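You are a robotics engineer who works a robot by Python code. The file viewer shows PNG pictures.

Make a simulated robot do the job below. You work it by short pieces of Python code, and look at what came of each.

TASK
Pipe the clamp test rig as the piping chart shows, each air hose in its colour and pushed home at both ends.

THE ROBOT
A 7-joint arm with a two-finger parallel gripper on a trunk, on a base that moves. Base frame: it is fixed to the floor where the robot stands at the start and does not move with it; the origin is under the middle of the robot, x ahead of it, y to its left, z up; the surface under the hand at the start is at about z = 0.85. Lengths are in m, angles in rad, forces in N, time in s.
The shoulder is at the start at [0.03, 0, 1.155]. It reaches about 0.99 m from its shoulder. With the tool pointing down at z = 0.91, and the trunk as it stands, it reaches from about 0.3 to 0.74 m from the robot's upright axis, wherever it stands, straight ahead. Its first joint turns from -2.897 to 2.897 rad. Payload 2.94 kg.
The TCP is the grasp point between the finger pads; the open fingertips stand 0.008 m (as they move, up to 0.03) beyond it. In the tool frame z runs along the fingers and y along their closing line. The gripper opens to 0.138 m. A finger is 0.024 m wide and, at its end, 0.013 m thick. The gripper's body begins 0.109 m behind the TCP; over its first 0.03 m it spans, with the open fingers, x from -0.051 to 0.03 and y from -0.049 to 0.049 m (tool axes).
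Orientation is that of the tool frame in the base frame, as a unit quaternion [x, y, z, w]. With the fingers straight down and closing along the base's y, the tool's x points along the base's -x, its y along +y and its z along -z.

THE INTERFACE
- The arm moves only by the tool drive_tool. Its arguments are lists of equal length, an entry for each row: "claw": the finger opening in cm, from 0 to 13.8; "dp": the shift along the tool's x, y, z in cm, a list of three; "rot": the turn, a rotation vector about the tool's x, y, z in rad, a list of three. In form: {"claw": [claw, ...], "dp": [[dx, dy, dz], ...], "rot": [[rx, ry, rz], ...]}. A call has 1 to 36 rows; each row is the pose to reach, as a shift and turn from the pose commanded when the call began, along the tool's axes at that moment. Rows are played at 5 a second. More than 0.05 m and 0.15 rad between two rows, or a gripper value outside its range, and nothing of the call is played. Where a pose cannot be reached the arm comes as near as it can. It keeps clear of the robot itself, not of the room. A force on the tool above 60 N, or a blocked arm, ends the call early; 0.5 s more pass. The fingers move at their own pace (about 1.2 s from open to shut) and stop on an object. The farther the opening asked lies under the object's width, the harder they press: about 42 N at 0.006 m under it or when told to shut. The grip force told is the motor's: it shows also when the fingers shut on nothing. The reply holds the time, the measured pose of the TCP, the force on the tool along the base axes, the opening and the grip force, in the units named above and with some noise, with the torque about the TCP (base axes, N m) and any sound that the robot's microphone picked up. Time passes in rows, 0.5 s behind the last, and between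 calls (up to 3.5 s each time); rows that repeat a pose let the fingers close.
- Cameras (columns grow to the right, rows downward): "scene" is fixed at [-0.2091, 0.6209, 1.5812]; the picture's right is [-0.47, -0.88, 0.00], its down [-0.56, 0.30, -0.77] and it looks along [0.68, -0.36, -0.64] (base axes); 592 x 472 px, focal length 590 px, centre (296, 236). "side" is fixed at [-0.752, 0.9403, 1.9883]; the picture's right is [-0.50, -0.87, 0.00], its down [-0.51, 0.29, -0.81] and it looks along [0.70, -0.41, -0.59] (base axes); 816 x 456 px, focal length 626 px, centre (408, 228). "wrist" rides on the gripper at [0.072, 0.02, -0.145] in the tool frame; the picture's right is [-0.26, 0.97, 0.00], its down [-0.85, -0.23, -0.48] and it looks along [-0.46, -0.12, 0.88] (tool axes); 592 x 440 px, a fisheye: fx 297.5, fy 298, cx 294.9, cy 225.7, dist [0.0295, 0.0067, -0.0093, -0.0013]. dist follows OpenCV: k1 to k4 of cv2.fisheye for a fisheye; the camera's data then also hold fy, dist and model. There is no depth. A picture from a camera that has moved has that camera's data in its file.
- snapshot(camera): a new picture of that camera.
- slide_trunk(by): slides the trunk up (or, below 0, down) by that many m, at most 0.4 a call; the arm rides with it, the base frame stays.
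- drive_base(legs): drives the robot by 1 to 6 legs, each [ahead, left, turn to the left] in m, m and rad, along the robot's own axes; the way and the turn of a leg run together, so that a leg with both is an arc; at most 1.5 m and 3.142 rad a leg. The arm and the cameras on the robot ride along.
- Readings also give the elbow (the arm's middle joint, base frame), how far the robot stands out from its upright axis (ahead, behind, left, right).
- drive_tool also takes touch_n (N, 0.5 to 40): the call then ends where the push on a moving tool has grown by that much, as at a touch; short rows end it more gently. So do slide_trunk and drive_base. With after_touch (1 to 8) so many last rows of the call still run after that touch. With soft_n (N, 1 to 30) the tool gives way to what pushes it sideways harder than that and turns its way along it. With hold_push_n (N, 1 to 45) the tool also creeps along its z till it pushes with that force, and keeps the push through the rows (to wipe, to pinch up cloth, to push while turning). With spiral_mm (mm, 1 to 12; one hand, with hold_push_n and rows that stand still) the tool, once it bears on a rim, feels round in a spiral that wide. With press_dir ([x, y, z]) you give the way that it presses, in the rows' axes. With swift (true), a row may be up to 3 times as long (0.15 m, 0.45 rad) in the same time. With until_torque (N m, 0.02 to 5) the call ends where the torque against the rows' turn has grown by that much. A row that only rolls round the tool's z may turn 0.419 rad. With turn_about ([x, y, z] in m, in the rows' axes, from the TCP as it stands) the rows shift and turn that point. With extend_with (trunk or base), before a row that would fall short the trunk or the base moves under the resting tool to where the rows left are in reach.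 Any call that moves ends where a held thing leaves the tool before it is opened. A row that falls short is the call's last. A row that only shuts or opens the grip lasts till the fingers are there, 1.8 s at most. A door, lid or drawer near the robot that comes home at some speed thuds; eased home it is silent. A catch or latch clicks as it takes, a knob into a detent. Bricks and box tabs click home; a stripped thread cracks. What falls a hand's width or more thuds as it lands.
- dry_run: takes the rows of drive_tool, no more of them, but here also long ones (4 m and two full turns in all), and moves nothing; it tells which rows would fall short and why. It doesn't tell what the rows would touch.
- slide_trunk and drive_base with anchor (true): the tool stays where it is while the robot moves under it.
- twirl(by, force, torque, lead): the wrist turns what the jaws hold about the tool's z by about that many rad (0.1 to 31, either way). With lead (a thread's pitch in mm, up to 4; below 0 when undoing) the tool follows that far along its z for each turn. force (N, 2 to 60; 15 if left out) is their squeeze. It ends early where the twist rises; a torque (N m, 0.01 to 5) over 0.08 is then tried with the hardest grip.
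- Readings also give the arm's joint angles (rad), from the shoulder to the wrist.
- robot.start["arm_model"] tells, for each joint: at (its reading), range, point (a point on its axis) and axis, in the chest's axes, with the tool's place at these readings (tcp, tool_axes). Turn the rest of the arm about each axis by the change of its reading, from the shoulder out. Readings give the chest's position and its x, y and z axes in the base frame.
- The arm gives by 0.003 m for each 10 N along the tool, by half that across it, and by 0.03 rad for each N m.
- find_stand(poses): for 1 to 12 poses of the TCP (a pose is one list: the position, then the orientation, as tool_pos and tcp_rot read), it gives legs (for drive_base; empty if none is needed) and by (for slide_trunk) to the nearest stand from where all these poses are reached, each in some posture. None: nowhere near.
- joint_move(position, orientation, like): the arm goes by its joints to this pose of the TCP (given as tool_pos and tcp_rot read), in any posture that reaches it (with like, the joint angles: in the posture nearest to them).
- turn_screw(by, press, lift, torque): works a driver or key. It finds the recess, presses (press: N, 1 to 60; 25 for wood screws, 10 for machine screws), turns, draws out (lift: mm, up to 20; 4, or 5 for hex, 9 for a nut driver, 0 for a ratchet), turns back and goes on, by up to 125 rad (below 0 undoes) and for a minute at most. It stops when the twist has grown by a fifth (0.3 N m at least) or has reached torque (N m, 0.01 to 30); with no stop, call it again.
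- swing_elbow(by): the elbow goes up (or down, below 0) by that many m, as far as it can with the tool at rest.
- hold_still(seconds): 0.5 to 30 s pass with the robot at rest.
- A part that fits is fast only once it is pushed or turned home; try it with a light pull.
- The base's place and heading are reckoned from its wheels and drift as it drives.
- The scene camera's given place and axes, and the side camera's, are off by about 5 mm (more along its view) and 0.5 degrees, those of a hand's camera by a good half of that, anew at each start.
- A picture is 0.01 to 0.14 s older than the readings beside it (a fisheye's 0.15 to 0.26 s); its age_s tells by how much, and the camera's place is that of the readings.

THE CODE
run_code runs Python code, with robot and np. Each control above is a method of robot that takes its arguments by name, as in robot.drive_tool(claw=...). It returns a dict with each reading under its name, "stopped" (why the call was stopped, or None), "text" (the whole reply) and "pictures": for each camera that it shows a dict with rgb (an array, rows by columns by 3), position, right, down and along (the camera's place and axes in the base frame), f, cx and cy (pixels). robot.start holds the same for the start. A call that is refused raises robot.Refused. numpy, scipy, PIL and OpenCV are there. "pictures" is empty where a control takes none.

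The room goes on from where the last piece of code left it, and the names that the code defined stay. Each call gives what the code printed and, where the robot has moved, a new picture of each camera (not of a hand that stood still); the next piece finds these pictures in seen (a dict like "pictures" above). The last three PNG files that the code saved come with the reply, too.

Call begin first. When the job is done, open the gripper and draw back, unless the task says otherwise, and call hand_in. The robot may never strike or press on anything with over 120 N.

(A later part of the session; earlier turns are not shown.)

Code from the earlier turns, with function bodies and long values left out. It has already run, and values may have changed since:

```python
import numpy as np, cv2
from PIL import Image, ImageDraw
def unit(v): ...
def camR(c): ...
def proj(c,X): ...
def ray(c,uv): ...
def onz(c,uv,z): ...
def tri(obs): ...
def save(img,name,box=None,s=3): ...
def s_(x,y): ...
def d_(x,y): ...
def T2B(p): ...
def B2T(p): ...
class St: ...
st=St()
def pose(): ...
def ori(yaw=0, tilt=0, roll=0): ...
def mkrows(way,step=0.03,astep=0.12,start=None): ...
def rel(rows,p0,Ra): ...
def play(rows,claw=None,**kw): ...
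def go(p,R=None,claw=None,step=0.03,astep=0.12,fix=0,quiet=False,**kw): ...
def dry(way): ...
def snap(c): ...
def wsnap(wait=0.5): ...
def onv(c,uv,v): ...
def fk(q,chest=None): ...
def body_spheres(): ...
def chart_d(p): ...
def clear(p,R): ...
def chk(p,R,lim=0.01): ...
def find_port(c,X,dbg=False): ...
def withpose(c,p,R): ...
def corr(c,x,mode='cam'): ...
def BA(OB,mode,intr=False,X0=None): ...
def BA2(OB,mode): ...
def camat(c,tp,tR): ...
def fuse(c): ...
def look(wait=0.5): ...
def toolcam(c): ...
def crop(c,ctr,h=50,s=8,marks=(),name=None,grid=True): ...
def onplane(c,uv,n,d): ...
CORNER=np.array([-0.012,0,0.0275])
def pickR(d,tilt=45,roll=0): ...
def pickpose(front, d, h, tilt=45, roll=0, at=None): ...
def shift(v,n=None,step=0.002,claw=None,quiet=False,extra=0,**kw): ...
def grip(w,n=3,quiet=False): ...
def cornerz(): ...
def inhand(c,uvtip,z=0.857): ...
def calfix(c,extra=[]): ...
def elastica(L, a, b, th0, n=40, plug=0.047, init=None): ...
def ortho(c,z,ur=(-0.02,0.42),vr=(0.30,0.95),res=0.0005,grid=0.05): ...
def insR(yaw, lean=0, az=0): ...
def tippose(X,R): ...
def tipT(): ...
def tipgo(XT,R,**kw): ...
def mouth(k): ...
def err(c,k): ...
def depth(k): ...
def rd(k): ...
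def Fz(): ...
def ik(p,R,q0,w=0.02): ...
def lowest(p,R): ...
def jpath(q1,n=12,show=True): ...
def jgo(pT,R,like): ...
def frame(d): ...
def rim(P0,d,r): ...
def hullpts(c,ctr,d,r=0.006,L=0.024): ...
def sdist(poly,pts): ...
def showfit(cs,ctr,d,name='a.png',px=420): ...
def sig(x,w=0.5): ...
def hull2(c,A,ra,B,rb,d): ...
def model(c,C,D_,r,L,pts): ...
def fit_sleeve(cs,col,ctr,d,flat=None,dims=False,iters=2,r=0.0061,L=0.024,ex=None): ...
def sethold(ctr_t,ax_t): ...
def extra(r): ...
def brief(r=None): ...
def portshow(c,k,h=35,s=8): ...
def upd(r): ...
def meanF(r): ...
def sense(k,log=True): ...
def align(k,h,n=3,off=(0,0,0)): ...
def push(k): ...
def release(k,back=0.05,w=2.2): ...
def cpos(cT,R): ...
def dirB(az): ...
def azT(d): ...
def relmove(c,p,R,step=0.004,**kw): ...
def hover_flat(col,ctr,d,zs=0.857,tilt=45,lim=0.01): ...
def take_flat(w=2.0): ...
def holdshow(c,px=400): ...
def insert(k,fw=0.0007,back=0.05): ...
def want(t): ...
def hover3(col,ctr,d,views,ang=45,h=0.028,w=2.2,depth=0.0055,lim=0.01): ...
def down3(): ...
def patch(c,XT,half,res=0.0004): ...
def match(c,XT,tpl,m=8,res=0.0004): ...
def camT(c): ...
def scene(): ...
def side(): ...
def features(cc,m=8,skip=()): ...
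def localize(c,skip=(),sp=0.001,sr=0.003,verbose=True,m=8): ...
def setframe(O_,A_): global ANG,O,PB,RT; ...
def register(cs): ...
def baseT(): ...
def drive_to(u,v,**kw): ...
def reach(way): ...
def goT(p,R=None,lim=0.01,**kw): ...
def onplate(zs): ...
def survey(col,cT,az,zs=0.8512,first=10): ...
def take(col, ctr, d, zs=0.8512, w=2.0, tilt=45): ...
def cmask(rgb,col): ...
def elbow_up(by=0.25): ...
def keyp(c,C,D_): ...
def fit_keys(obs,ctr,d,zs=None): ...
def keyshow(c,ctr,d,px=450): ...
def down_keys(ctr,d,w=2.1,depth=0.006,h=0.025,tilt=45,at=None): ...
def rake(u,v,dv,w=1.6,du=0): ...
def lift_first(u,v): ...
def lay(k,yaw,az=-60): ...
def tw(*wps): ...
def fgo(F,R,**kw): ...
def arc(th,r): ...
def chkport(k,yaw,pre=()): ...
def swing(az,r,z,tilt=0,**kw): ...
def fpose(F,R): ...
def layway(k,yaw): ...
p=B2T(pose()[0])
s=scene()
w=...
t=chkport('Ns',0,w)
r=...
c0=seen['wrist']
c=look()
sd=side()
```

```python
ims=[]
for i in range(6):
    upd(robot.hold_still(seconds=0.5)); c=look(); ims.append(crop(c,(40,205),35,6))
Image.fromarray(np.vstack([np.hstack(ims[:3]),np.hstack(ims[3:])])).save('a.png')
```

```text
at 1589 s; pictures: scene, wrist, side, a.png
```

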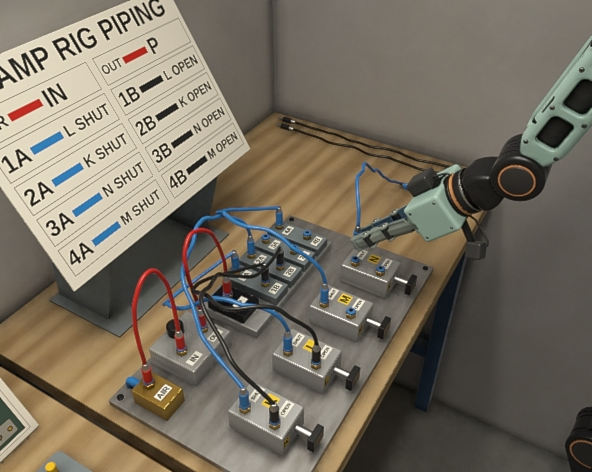

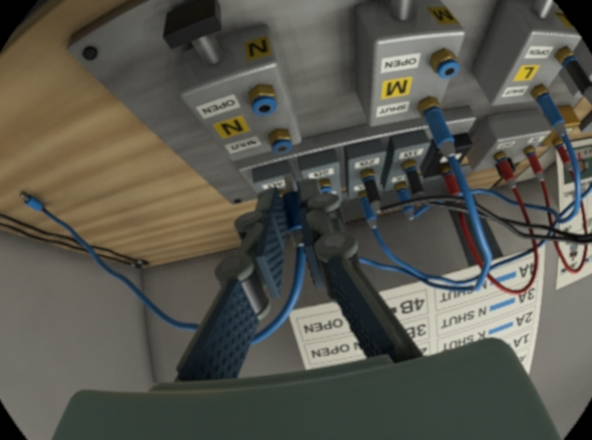

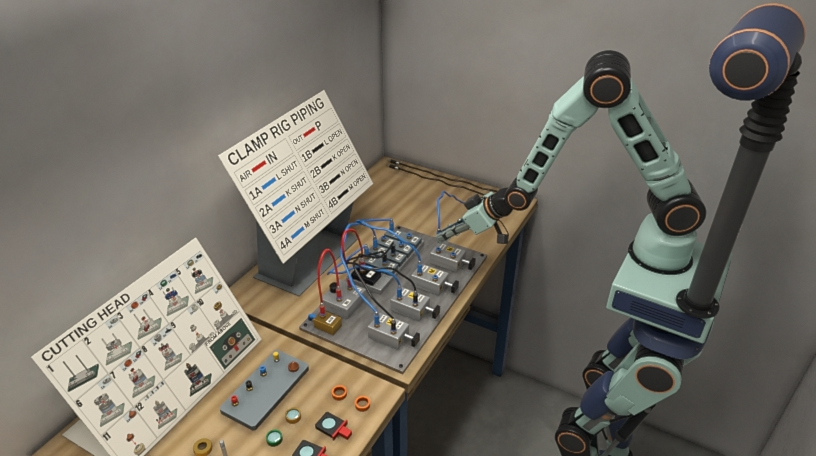

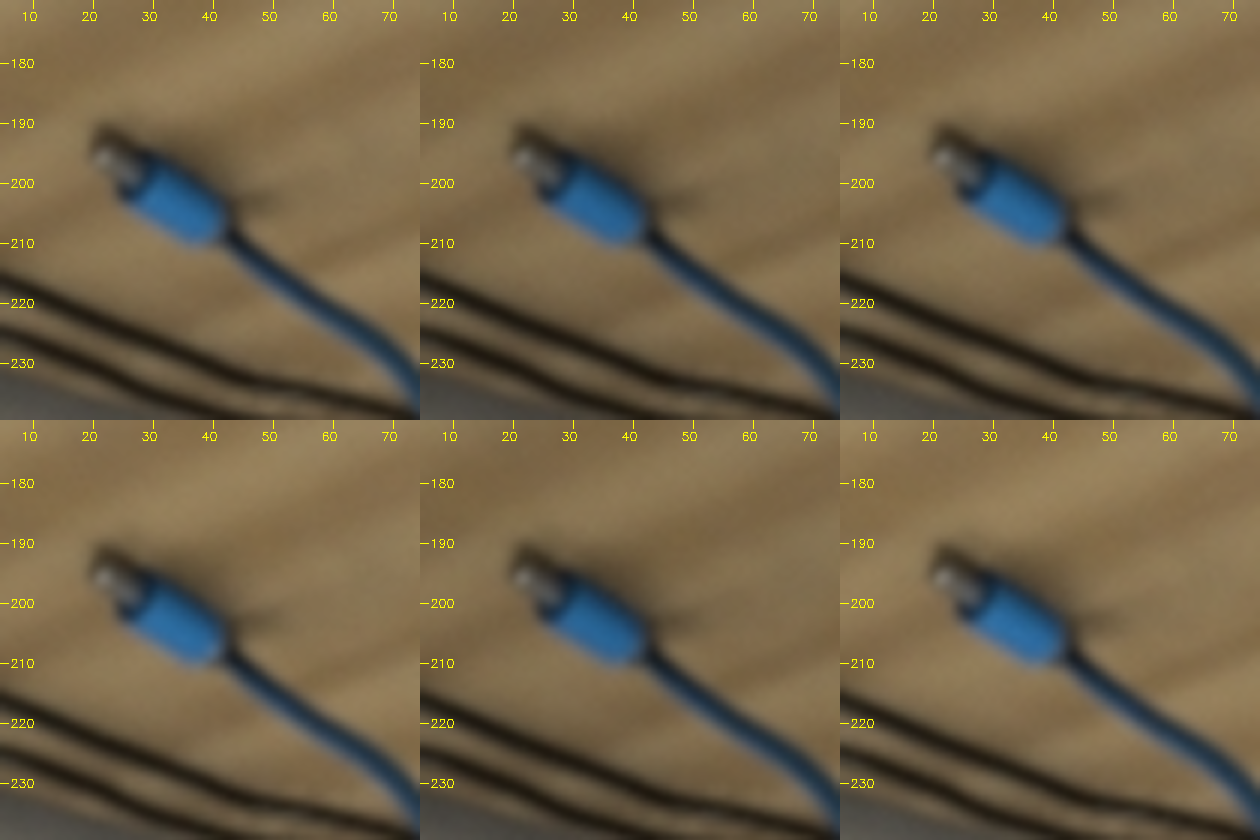

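```python
ok=insert('Ns',fw=0.0); print(ok); print(B2T(st.r['elbow']))
```

```text
align [-0.1  0.  15.8] axis [ 0.003 -0.    -1.   ] ['No', 'Mo', 'N', 'l1B', 's1']
align [-0.2  0.1 -0.8] axis [ 0.003 -0.001 -1.   ] ['No', 'Mo', 'N', 'l1B', 's1']
  d(0.1 -0.1 -2.0) F(-0.1 -0.3 1.4);  d(1.1 -0.6 -4.4) F(0.1 -0.6 1.4);  d(-0.3 -0.7 -5.4) F(0.1 -0.0 3.9);  d(0.9 -1.3 -5.3) F(-0.3 -0.8 5.1);  d(0.0 -0.2 -7.9) F(-0.1 -0.6 3.1);  d(0.1 -0.9 -8.6) F(-0.7 -0.8 5.5);  d(0.2 -0.7 -10.1) F(-1.2 -0.7 9.1);  d(0.3 -0.8 -10.2) F(-1.8 -0.6 11.2);  d(0.4 -0.0 -11.0) F(-2.1 -0.8 13.4);   SOUND 1604.3 heard: snap
  d(0.4 -0.6 -14.0) F(-0.2 0.1 11.6);  d(0.6 0.1 -14.7) F(-0.5 0.2 11.6);  d(0.6 -0.2 -15.4) F(-1.3 -0.5 14.9);  d(0.4 -0.2 -14.0) F(-1.9 -0.1 18.5);  d(0.5 -0.3 -14.6) F(-3.0 -0.2 22.9);
snapped True depth -14.6
  d(-0.6 0.6 -15.0) F(1.4 0.7 3.4);  d(-0.3 0.2 -14.9) F(2.5 0.5 2.2);  d(0.1 -0.4 -15.0) F(2.9 1.0 0.8);  d(0.4 -0.2 -14.9) F(1.3 0.3 -3.9);
pull -3.91 depth -14.9 OK
t 1617.9 T [0.066 0.47  0.973] zT [ 0.71  0.   -0.7 ] F [ 0.1  0.1 -0.1] w 0.0216 g 0.3 q [-0.5   0.48 -0.21  2.43  0.25 -0.53  0.04] 
True
[-0.2535  0.4687  1.4945]
at 1618 s; pictures: scene, wrist, side, a.png
```

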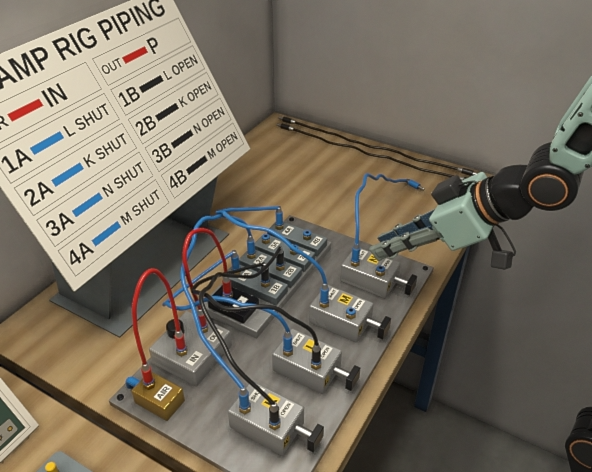

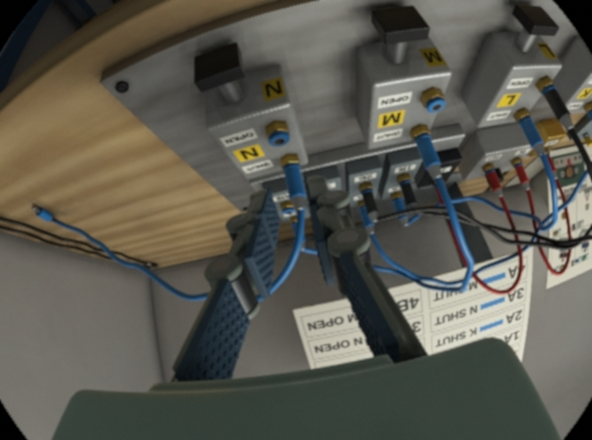

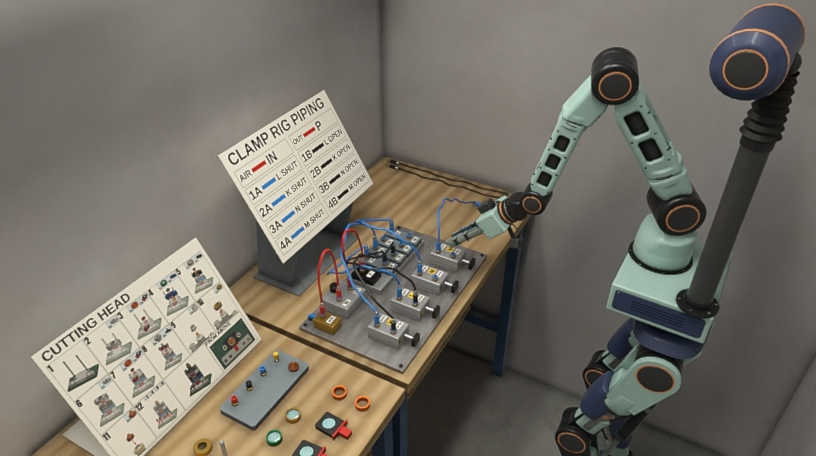

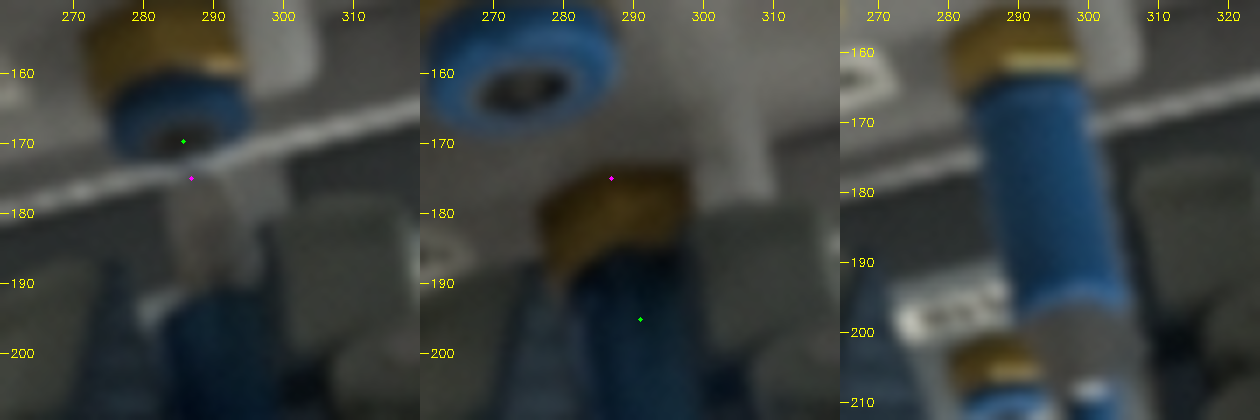

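```python
print(B2T(onz(scene(),(415,185),0.857)))
w=[([0.02,0.46,1.04],ori(0,25)),([0.0,0.30,1.10],ori(0,0)),([0.0,0.17,1.06],ori(0,-5))]
print(reach([(T2B(a),b) for a,b in w]))
for a,b in w: r=goT(a,b,step=0.015,astep=0.07)
drive_to(-0.35,0.385)
c=look(); register([c]); print(baseT())
r=goT([0.135,0.14,0.97],ori(-15,-5),step=0.012,astep=0.07,claw=3.5)
c=localize(look())
Image.fromarray(ortho(c,0.857,(0.02,0.3),(0.0,0.3),0.0005)).save('a.png')
```

```text
[0.1385 0.1351 0.8569]
every row is in reach
t 1620.1 T [0.02  0.46  1.041] zT [ 0.42  0.   -0.91] F [ 0.9 -0.   1. ] w 0.021 g 0.1 q [-0.95  0.23 -0.76  2.29  0.3   0.27 -0.08] 
t 1622.8 T [0.001 0.299 1.1  ] zT [ 0.01 -0.   -1.  ] F [ 0.2 -0.4 -0.1] w 0.021 g 0.0 q [-0.51  0.34 -0.8   1.88  0.28  1.03 -0.44] 
t 1625.3 T [-0.001  0.169  1.06 ] zT [-0.09  0.01 -1.  ] F [-0.5 -0.3 -0.5] w 0.021 g 0.1 q [-0.15  0.58 -0.76  1.69  0.38  1.12 -0.77] 
t 1626.7 T [0.107 0.167 1.059] zT [-0.09  0.   -1.  ] F [-1.1  0.5 -0.8] w 0.021 g 0.1 q [-0.15  0.58 -0.76  1.69  0.38  1.12 -0.76] 
base (array([-0.3509,  0.3832]), np.float64(-2.4665725426666727))
reg 2 [ 0.9  0.  -1.3 -0. ] med 0.08
reg 6 [-0.9  0.1  4.  -0. ] med 0.06
reg 6 [-0.  0. -0. -0.] med 0.06
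(array([-0.3511,  0.3844]), np.float64(-2.6150101978142017))
t 1629.5 T [0.135 0.14  0.971] zT [-0.08  0.02 -1.  ] F [ 0.4 -0.5  0.1] w 0.0351 g 0.1 q [-0.03  0.81 -0.7   1.6   0.54  1.03 -0.62] 
loc [0. 0. 0.] [0. 0. 0.] 0 median err -1.00
at 1630 s; pictures: scene, wrist, side, a.png
```

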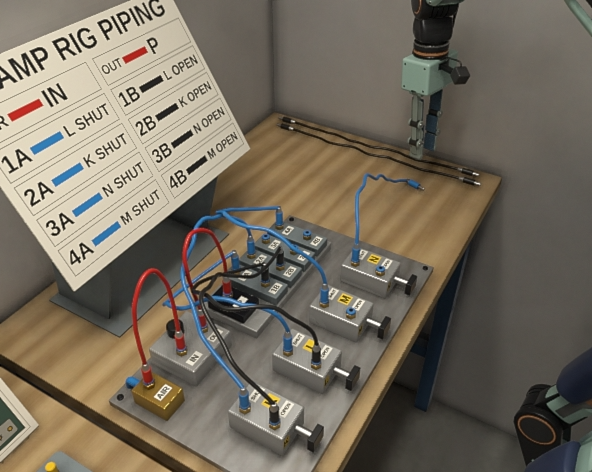

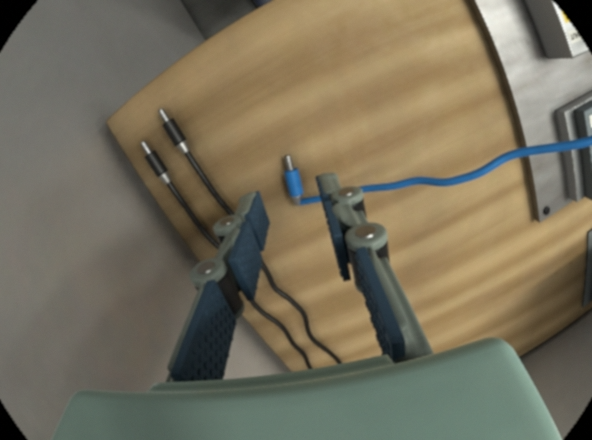

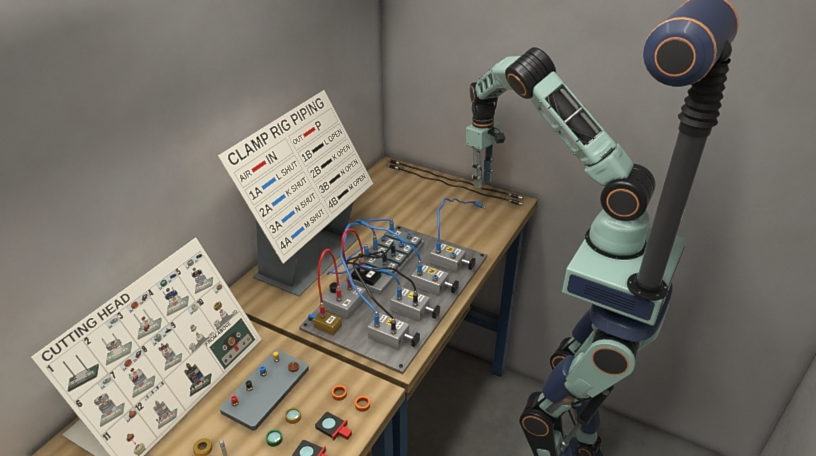

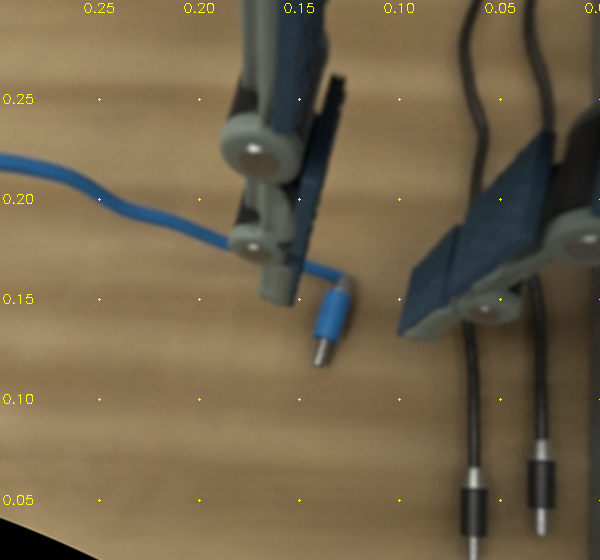

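```python
ctr=T2B([0.142,0.133,0.857]); d=dirB(165)
for t,h in ((45,0.028),(45,-0.008),(42,0.028),(42,-0.008)):
    p,R=pickpose(ctr+d*0.012,d,h,t)
    print(t,h,np.round(clear(p,R),3),reach([(p,R)]))
```

```text
45 0.028 [0.262 0.028] would fall short: row 1 (row 1: joint 6 at its end (1 is at the shoulder); short by 0.008 m and 0.087 rad; no clear posture reaches the last pose from here; it does with the base 0.1 m ahead and 0.0 to the left; it does with the tool turned by [0.157, -0.506, 0.0] rad about the base axes; with extend_with the robot looks for a place from which the rows are in reach)
45 -0.008 [0.265 0.028] would fall short: row 1 (row 1: joint 6 at its end (1 is at the shoulder); short by 0.013 m and 0.105 rad; no clear posture reaches the last pose from here; it does with the base 0.1 m ahead and 0.0 to the left; it does with the tool turned by [0.157, -0.506, 0.0] rad about the base axes; with extend_with the robot looks for a place from which the rows are in reach)
42 0.028 [0.262 0.031] would fall short: row 1 (row 1: joint 6 at its end (1 is at the shoulder); short by 0.004 m and 0.035 rad; no clear posture reaches the last pose from here; it does with the base 0.1 m ahead and 0.0 to the left; it does with the tool turned by [0.07, -0.244, 0.0] rad about the base axes; with extend_with the robot looks for a place from which the rows are in reach)
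42 -0.008 [0.264 0.031] would fall short: row 1 (row 1: joint 6 at its end (1 is at the shoulder); short by 0.006 m and 0.035 rad; no clear posture reaches the last pose from here; it does with the base 0.1 m ahead and 0.0 to the left; it does with the tool turned by [0.07, -0.244, 0.0] rad about the base axes; with extend_with the robot looks for a place from which the rows are in reach)
at 1630 s; pictures: scene, wrist, side
```

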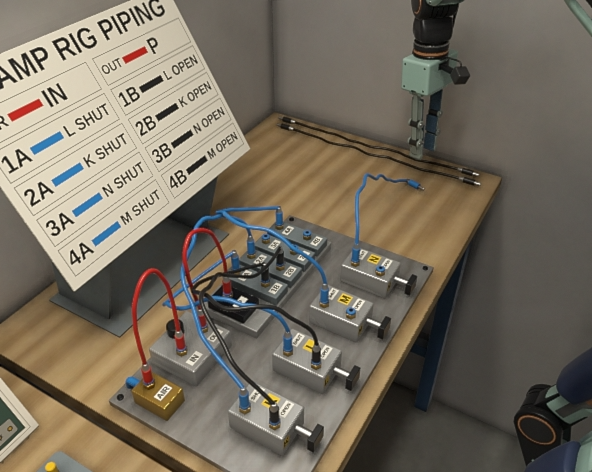

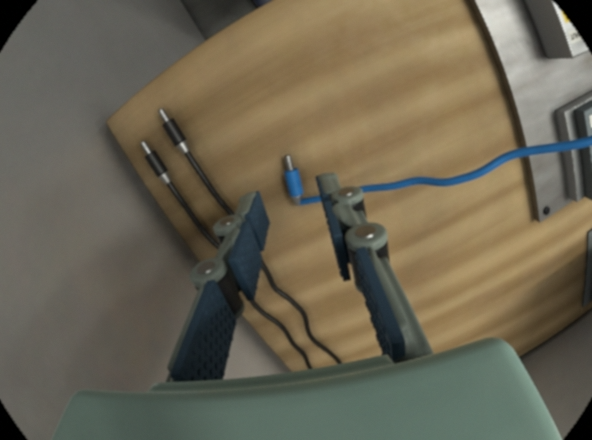

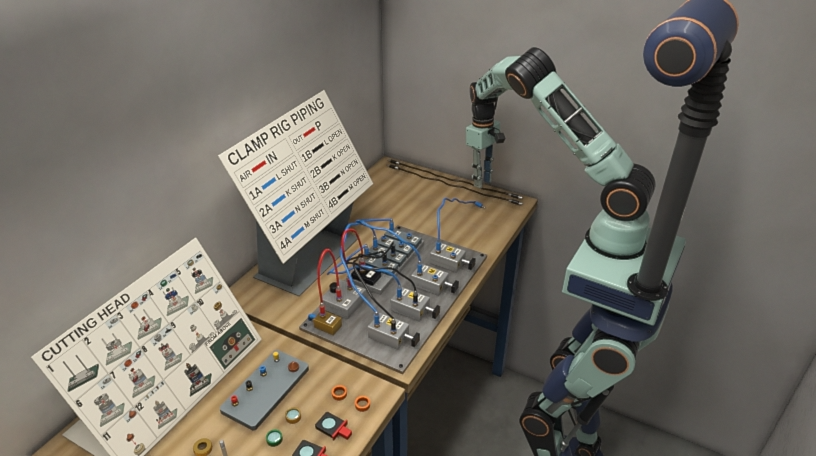

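```python
p,R=pickpose(ctr+d*0.012,d,0.035,10)
goT(B2T(p+R[:,1]*0.003),R,claw=3.0,step=0.012,astep=0.08,quiet=True); ca=localize(look(),verbose=False)
ctr,d,_,_,e=fit_sleeve([ca],'blue',ctr,d,iters=3,flat=0.857); print(B2T(ctr),azT(d),e)
ok=take('blue',ctr,d,tilt=12); print(ok)
if ok:
    z0=B2T(pose()[0])[2]
    shift([0,0,0.012],step=0.003,quiet=True)
    goT([0.09,0.15,z0+0.012],ori(28,-12),step=0.006,astep=0.06)
    r=shift([0,0,-0.016],step=0.0015,touch_n=2.5)
    shift([0,0,0.0005],n=1,quiet=True)
    grip(2.4,4)
    shift([0,0,0.03],step=0.005)
    c=look()
    Image.fromarray(ortho(c,0.857,(0.02,0.18),(0.06,0.24),0.0003,0.02)).save('b.png')
```

```text
[0.1416 0.1353 0.857 ] 162.5101002199001 0.10833119108020473
hover err [ -0.3   0.8 -17.9] rms 0.16
touch True corner over surface 0.6 mm
in tool [-0.0085  0.0002  0.0223] [ 0.9771 -0.0099  0.2125] rms 0.22
t 1640.9 T [0.138 0.137 0.881] zT [-0.2   0.06 -0.98] F [ 0.7  1.  -0.4] w 0.013 g 42.4 q [ 0.03  1.05 -0.64  1.43  0.58  1.08 -0.55] 
True
t 1645.8 T [0.089 0.152 0.891] zT [-0.18 -0.1  -0.98] F [ 0.4 -0.3 -0.2] w 0.013 g 41.9 q [-0.03  0.85 -0.55  1.76  0.34  0.77 -1.18] 
t 1648.2 T [0.089 0.151 0.88 ] zT [-0.18 -0.1  -0.98] F [ 0.6 -1.3 -0.1] w 0.013 g 42.3 q [-0.02  0.88 -0.53  1.76  0.35  0.75 -1.18] ['stopped in row 10: the force on the tool changed by as much as was asked; the commanded pose now lies on the r']
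t 1649.6 T [0.089 0.151 0.88 ] zT [-0.18 -0.1  -0.98] F [ 0.1 -0.2  0.1] w 0.0236 g 0.1 q [-0.02  0.87 -0.53  1.75  0.35  0.75 -1.18] 
t 1651.2 T [0.09  0.149 0.912] zT [-0.18 -0.1  -0.98] F [-0.5  0.1  0.2] w 0.0236 g 0.0 q [-0.04  0.82 -0.56  1.76  0.32  0.8  -1.17]
at 1652 s; pictures: scene, wrist, side, a.png, b.png
```

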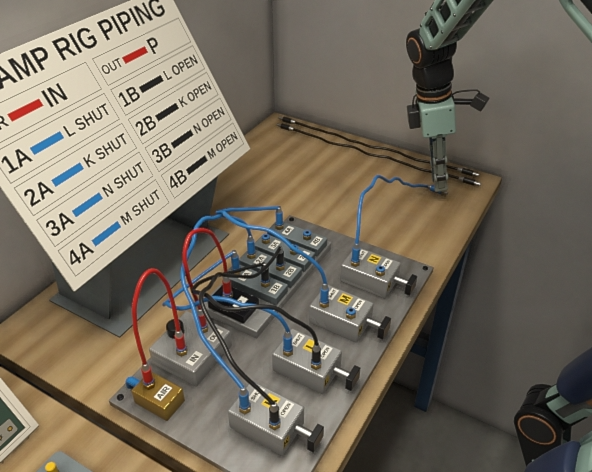

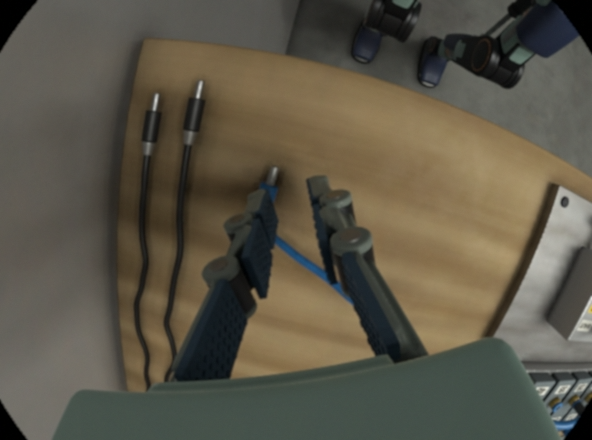

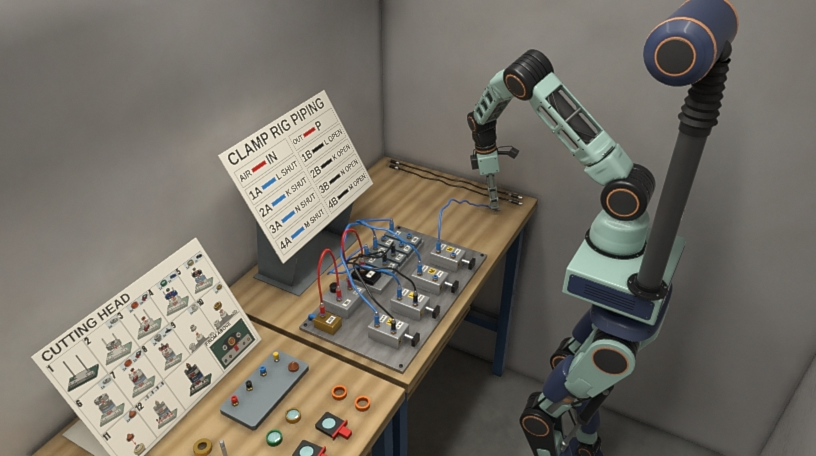

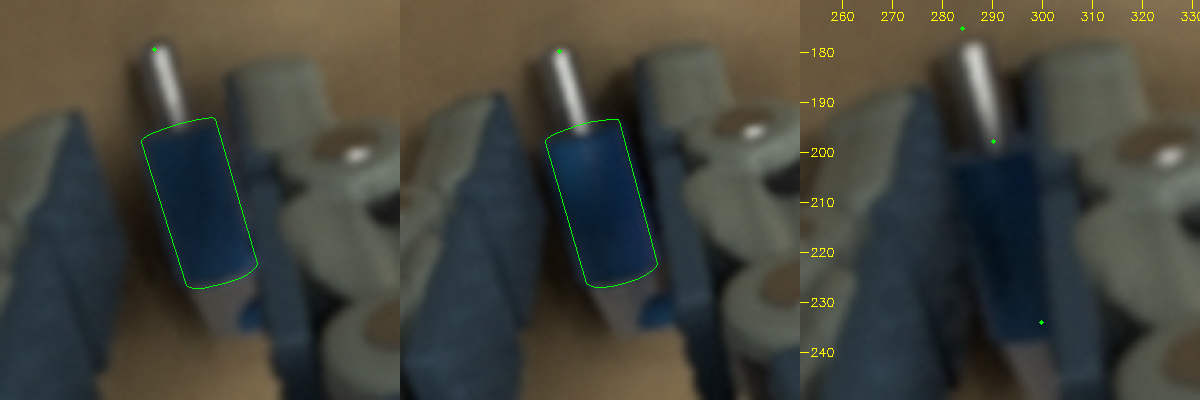

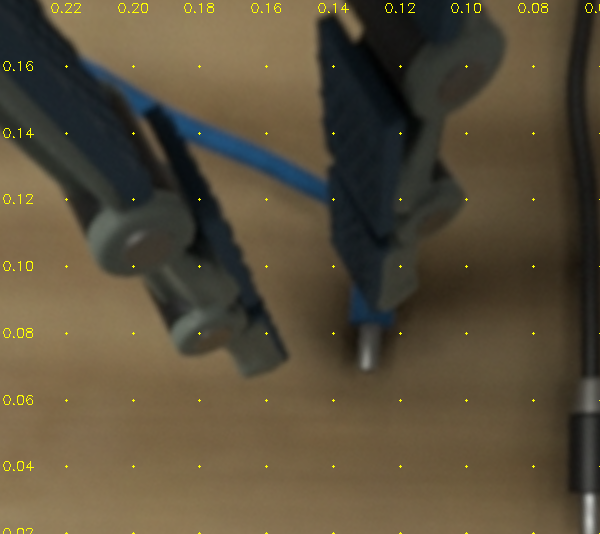

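```python
ctr,d,views=survey('blue',(0.095,0.128),175)
ok=take('blue',ctr,d); print(ok)
```

```text
free fit [0.0946 0.1281 0.8539] az 175.4 elev 4.6 rms 0.12
on surface [0.0946 0.1283 0.8563] az 174.8 elev 0.0 rms 0.15
hover err [  0.1  -0.5 -17.1] rms 0.12
touch True corner over surface 0.1 mm
in tool [-0.0067 -0.0004  0.0255] [ 0.707  -0.0075  0.7071] rms 0.11
t 1665.8 T [0.107 0.128 0.879] zT [-0.7   0.07 -0.71] F [-0.7 -1.5  0.8] w 0.0127 g 41.9 q [ 0.17  1.46 -0.61  0.71  0.3   1.8  -0.51] 
True
at 1666 s; pictures: scene, wrist, side, b.png, a.png
```

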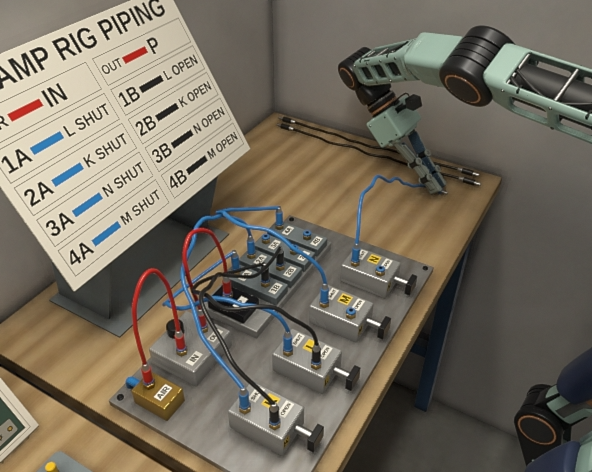

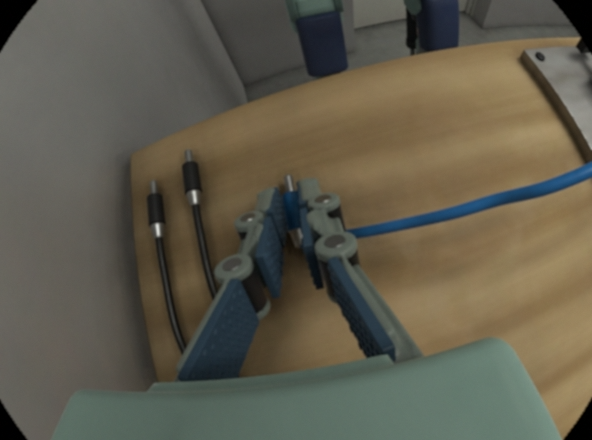

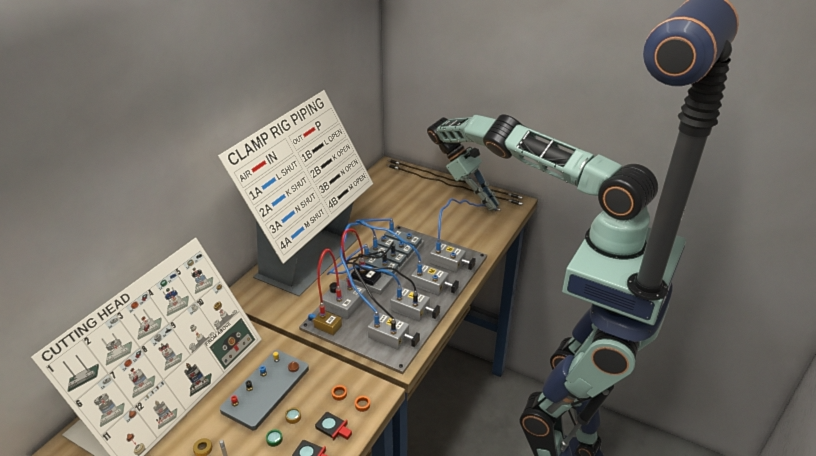

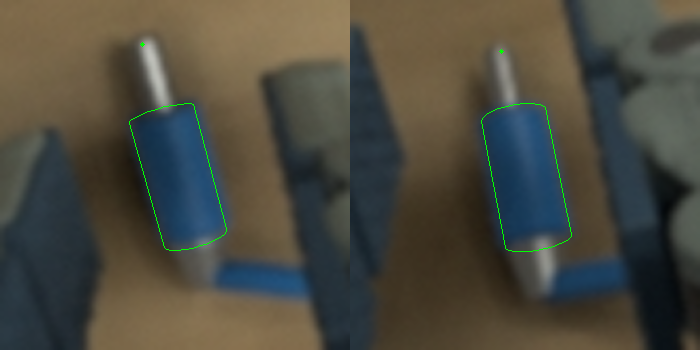

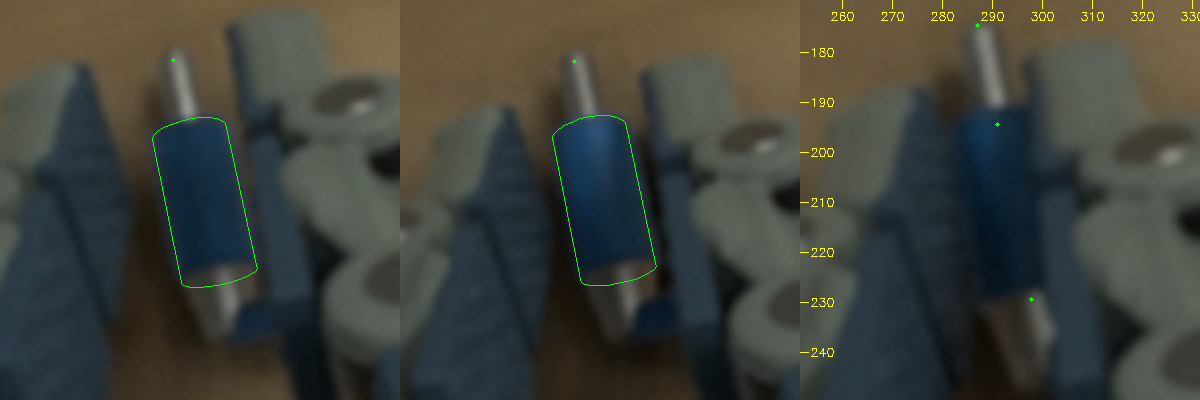

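```python
p=B2T(pose()[0])
goT(p+[0.0,0.015,0.05],ori(0,-30),step=0.01,astep=0.06,quiet=True)
goT([0.17,0.21,1.0],ori(25,0),step=0.01,astep=0.06,quiet=True)
pre=[([0.23,0.33,0.99],insR(45,10,60)),([0.25,0.43,0.975],insR(40,3,60)),([0.275,0.485,0.965],insR(36))]
t=chkport('3A',36,pre); print(t)
if 'every' in t:
    for a,b in pre: r=tipgo(a,b,step=0.007,astep=0.05); print(B2T(r['elbow']).round(2))
```

```text
every row is in reach
t 1674.9 T [0.218 0.319 1.033] zT [ 0.44  0.38 -0.81] F [0.8 0.1 0.4] w 0.0127 g 41.8 q [ 0.33  0.48 -0.01  1.94  1.    0.67 -1.97] 
[-0.14  0.31  1.49]
t 1678.3 T [0.232 0.419 1.016] zT [ 0.52  0.43 -0.74] F [-0.7  0.2 -0.4] w 0.0127 g 42.7 q [ 0.29  0.5   0.16  2.07  1.43  0.49 -2.2 ] 
[-0.13  0.32  1.49]
t 1680.5 T [0.258 0.47  1.004] zT [ 0.57  0.41 -0.71] F [ 0.  -0.1  0.3] w 0.0127 g 41.9 q [ 0.22  0.56  0.23  2.06  1.8   0.38 -2.43] 
[-0.11  0.34  1.48]
at 1681 s; pictures: scene, wrist, side
```

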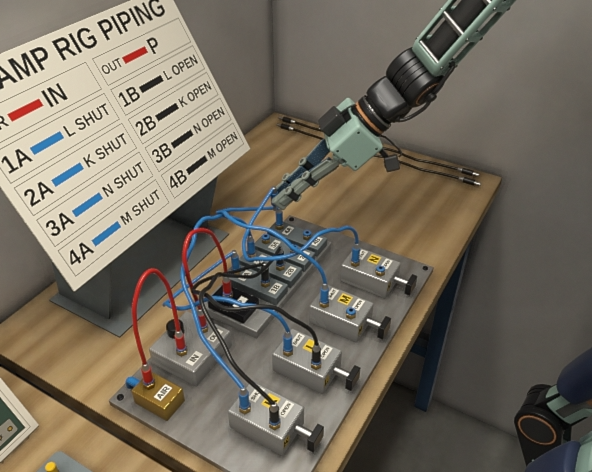

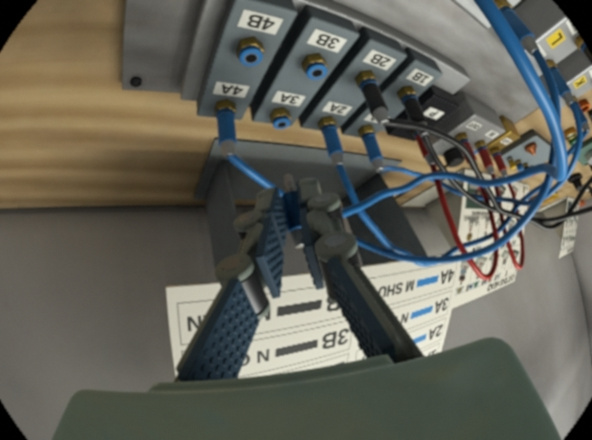

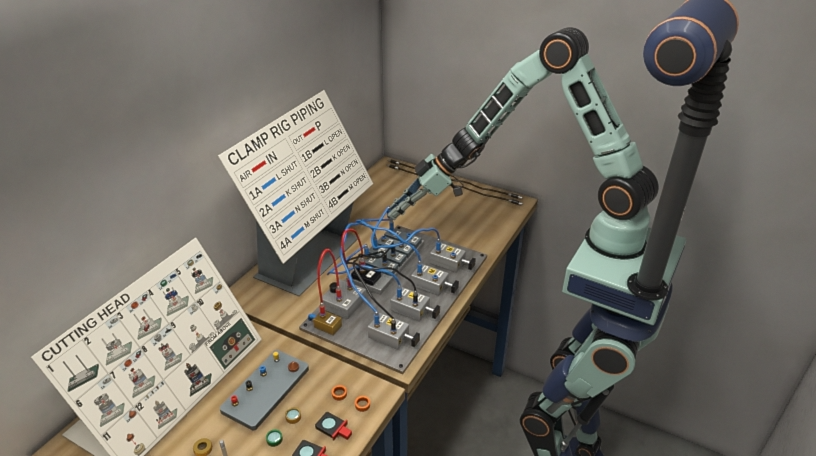

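```python
r=tipgo(B2T(mouth('3A'))+[-0.003,0,0.02],insR(33),step=0.004,astep=0.04,touch_n=3); print(B2T(r['elbow']).round(2))
c=localize(look())
Image.fromarray(crop(c,(292,190),80,5)).save('a.png')
```

```text
t 1683.1 T [0.263 0.481 0.972] zT [ 0.6   0.39 -0.7 ] F [-0.1 -0.2 -0.5] w 0.0127 g 41.6 q [ 0.1   0.63  0.15  2.06  2.12  0.4  -2.66] 
[-0.08  0.36  1.46]
loc [-0.3  0.7  0.2] [-0.7 -0.4  1.3] 7 median err 0.30
at 1684 s; pictures: scene, wrist, side, a.png
```

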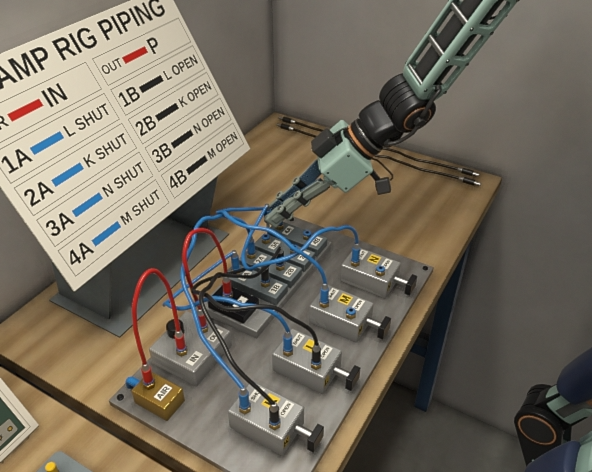

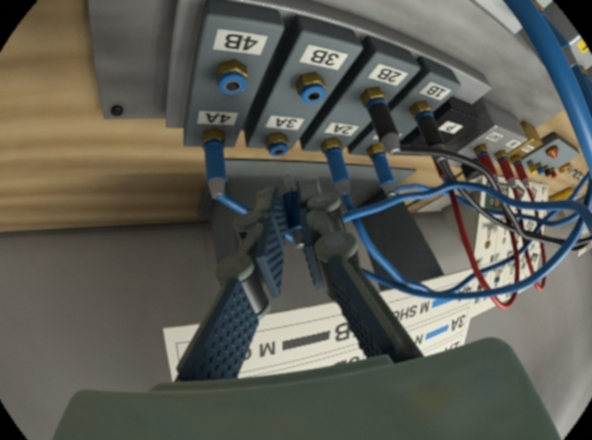

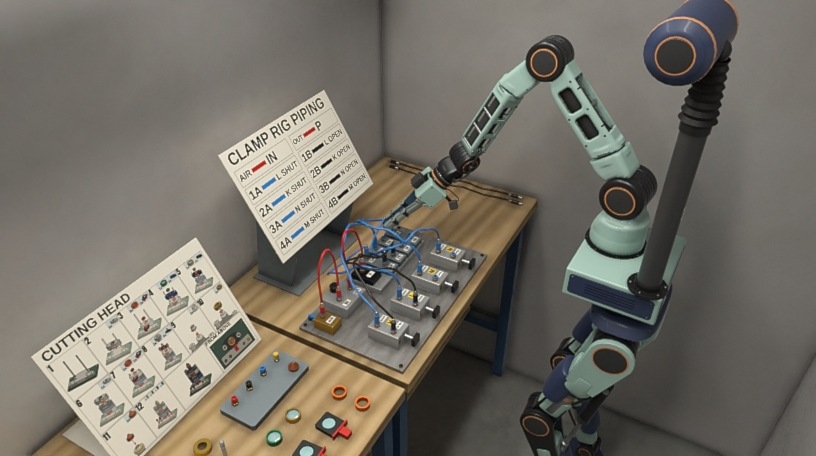

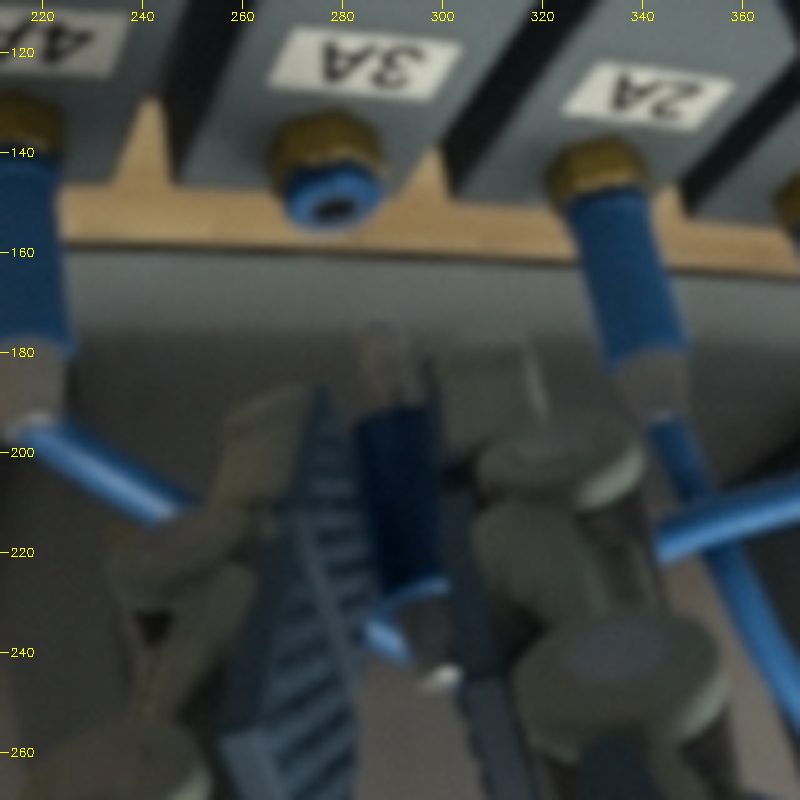

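```python
print(chkport('3A',33))
ok=insert('3A',fw=0.0); print(ok); print(B2T(st.r['elbow']))
```

```text
every row is in reach
align [-4.7  0.5 16.2] axis [ 0.001  0.002 -1.   ] ['4B', '3B', 'lOUT', 'lP', 'l2B', 'l3B', 'l4B']
align [ 0.  -0.4 -0. ] axis [ 0.001  0.001 -1.   ] ['4B', '3B', 'lOUT', 'lP', 'l1B', 'l2B', 'l3B', 'l4B']
  d(0.4 0.1 -2.9) F(0.2 -0.0 -0.5);  d(1.0 -0.1 -3.5) F(0.5 0.2 1.9);  d(1.6 0.2 -5.6) F(2.0 0.8 1.9);  d(2.3 -0.6 -6.2) F(0.6 0.0 3.5);  d(2.0 0.5 -6.9) F(0.8 0.0 5.3);  d(1.7 0.5 -9.4) F(1.3 -0.4 3.9);  d(1.2 1.2 -9.8) F(0.4 -0.5 7.1);  d(1.9 0.5 -10.6) F(-0.1 -0.6 9.6);  d(1.9 0.4 -10.3) F(-1.3 -0.4 11.6);  d(1.5 0.5 -11.6) F(-0.8 -1.0 13.9);   SOUND 1699.5 heard: snap
  d(2.2 0.7 -14.8) F(-0.6 -0.5 11.7);  d(2.7 1.1 -16.0) F(-1.2 -1.1 12.8);  d(1.7 0.6 -15.8) F(-2.9 -0.2 17.0);  d(2.0 0.2 -15.5) F(-2.6 -1.1 20.4);  d(2.2 1.1 -16.4) F(-1.3 -0.3 22.7);
snapped True depth -16.4
  d(1.6 0.7 -16.0) F(1.5 1.6 5.8);  d(1.5 0.6 -16.5) F(3.2 0.5 3.1);  d(1.7 0.4 -15.7) F(1.2 0.3 1.2);  d(1.6 0.3 -15.5) F(-1.5 1.9 -4.8);
pull -4.85 depth -15.5 OK
t 1713.7 T [0.239 0.462 0.969] zT [ 0.59  0.39 -0.71] F [ 0.2  0.6 -0.4] w 0.0216 g 0.0 q [ 0.04  0.6   0.02  2.14  2.1   0.5  -2.65] 
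True
[-0.0918  0.367   1.4707]
at 1714 s; pictures: scene, wrist, side, a.png
```

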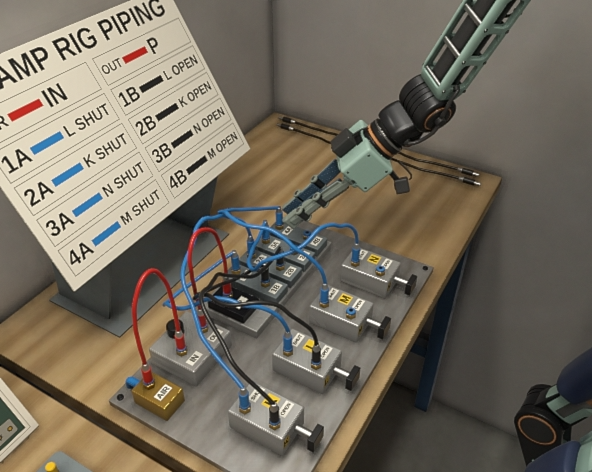

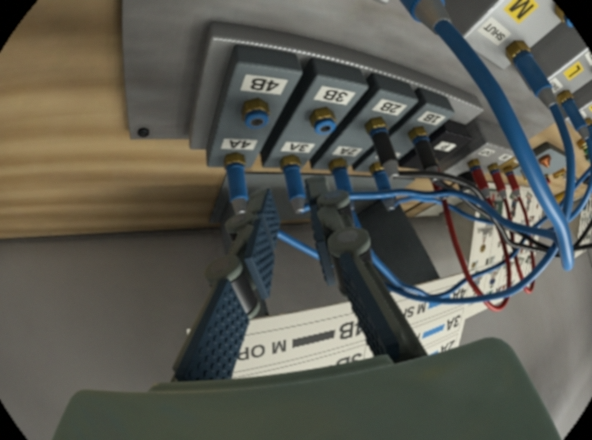

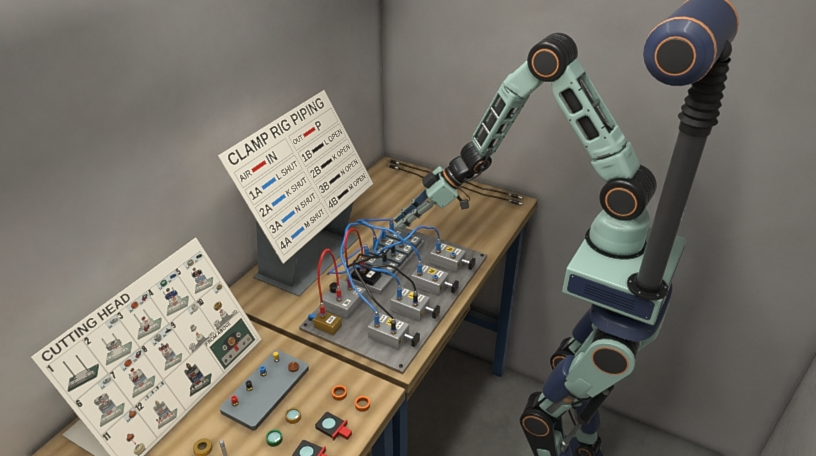

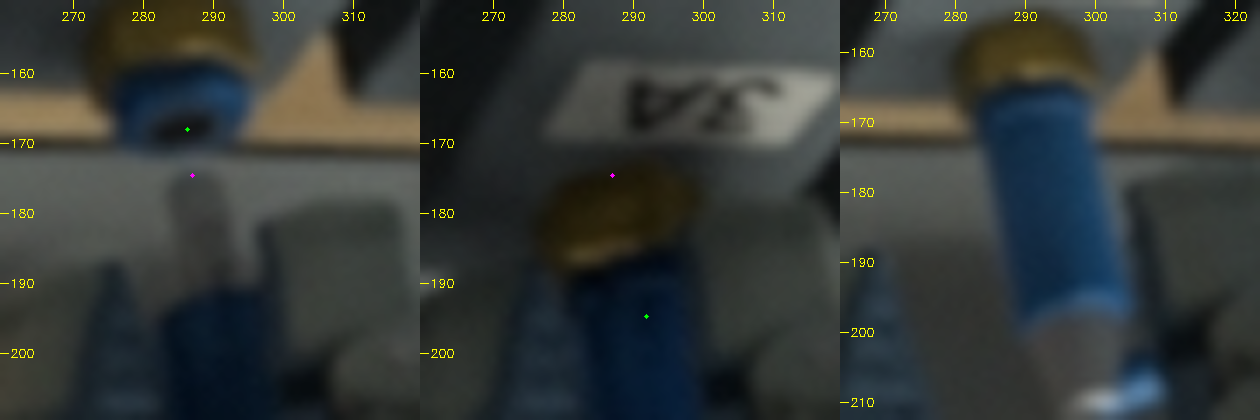

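```python
goT([0.19,0.40,1.04],ori(40,35),step=0.012,astep=0.07,quiet=True)
goT([0.15,0.25,1.05],ori(65,0),step=0.015,astep=0.08,quiet=True)
Rh=pickR(dirB(-90),40)
def cpose(u,v,z,R=None):
    R=Rh if R is None else R
    return B2T(T2B([u,v,z])-R@CORNER)
for v in (0.051,0.019):
    X=cpose(0.135,v,0.852); print(X,np.round(clear(T2B(X),Rh),3),reach([(T2B(X),Rh)]))
print(reach([(T2B(cpose(0.135,v,0.852)),Rh) for v in (0.051,0.2)]))
r=goT(cpose(0.135,0.09,0.90),Rh,step=0.012,astep=0.08,claw=0.3)
c=localize(look())
Image.fromarray(ortho(c,0.854,(0.02,0.24),(-0.03,0.15),0.0003,0.02)).save('a.png')
```

```text
[0.135  0.0595 0.8808] [0.243 0.038] every row is in reach
[0.135  0.0275 0.8808] [0.262 0.006] every row is in reach
every row is in reach
t 1722.8 T [0.135 0.099 0.928] zT [-0.   -0.64 -0.76] F [-0.1  0.6  0. ] w 0.0031 g 0.0 q [-0.37  0.93 -0.73  1.88 -0.35  0.39 -1.39] 
loc [0. 0. 0.] [0. 0. 0.] 0 median err -1.00
at 1723 s; pictures: scene, wrist, side, a.png
```

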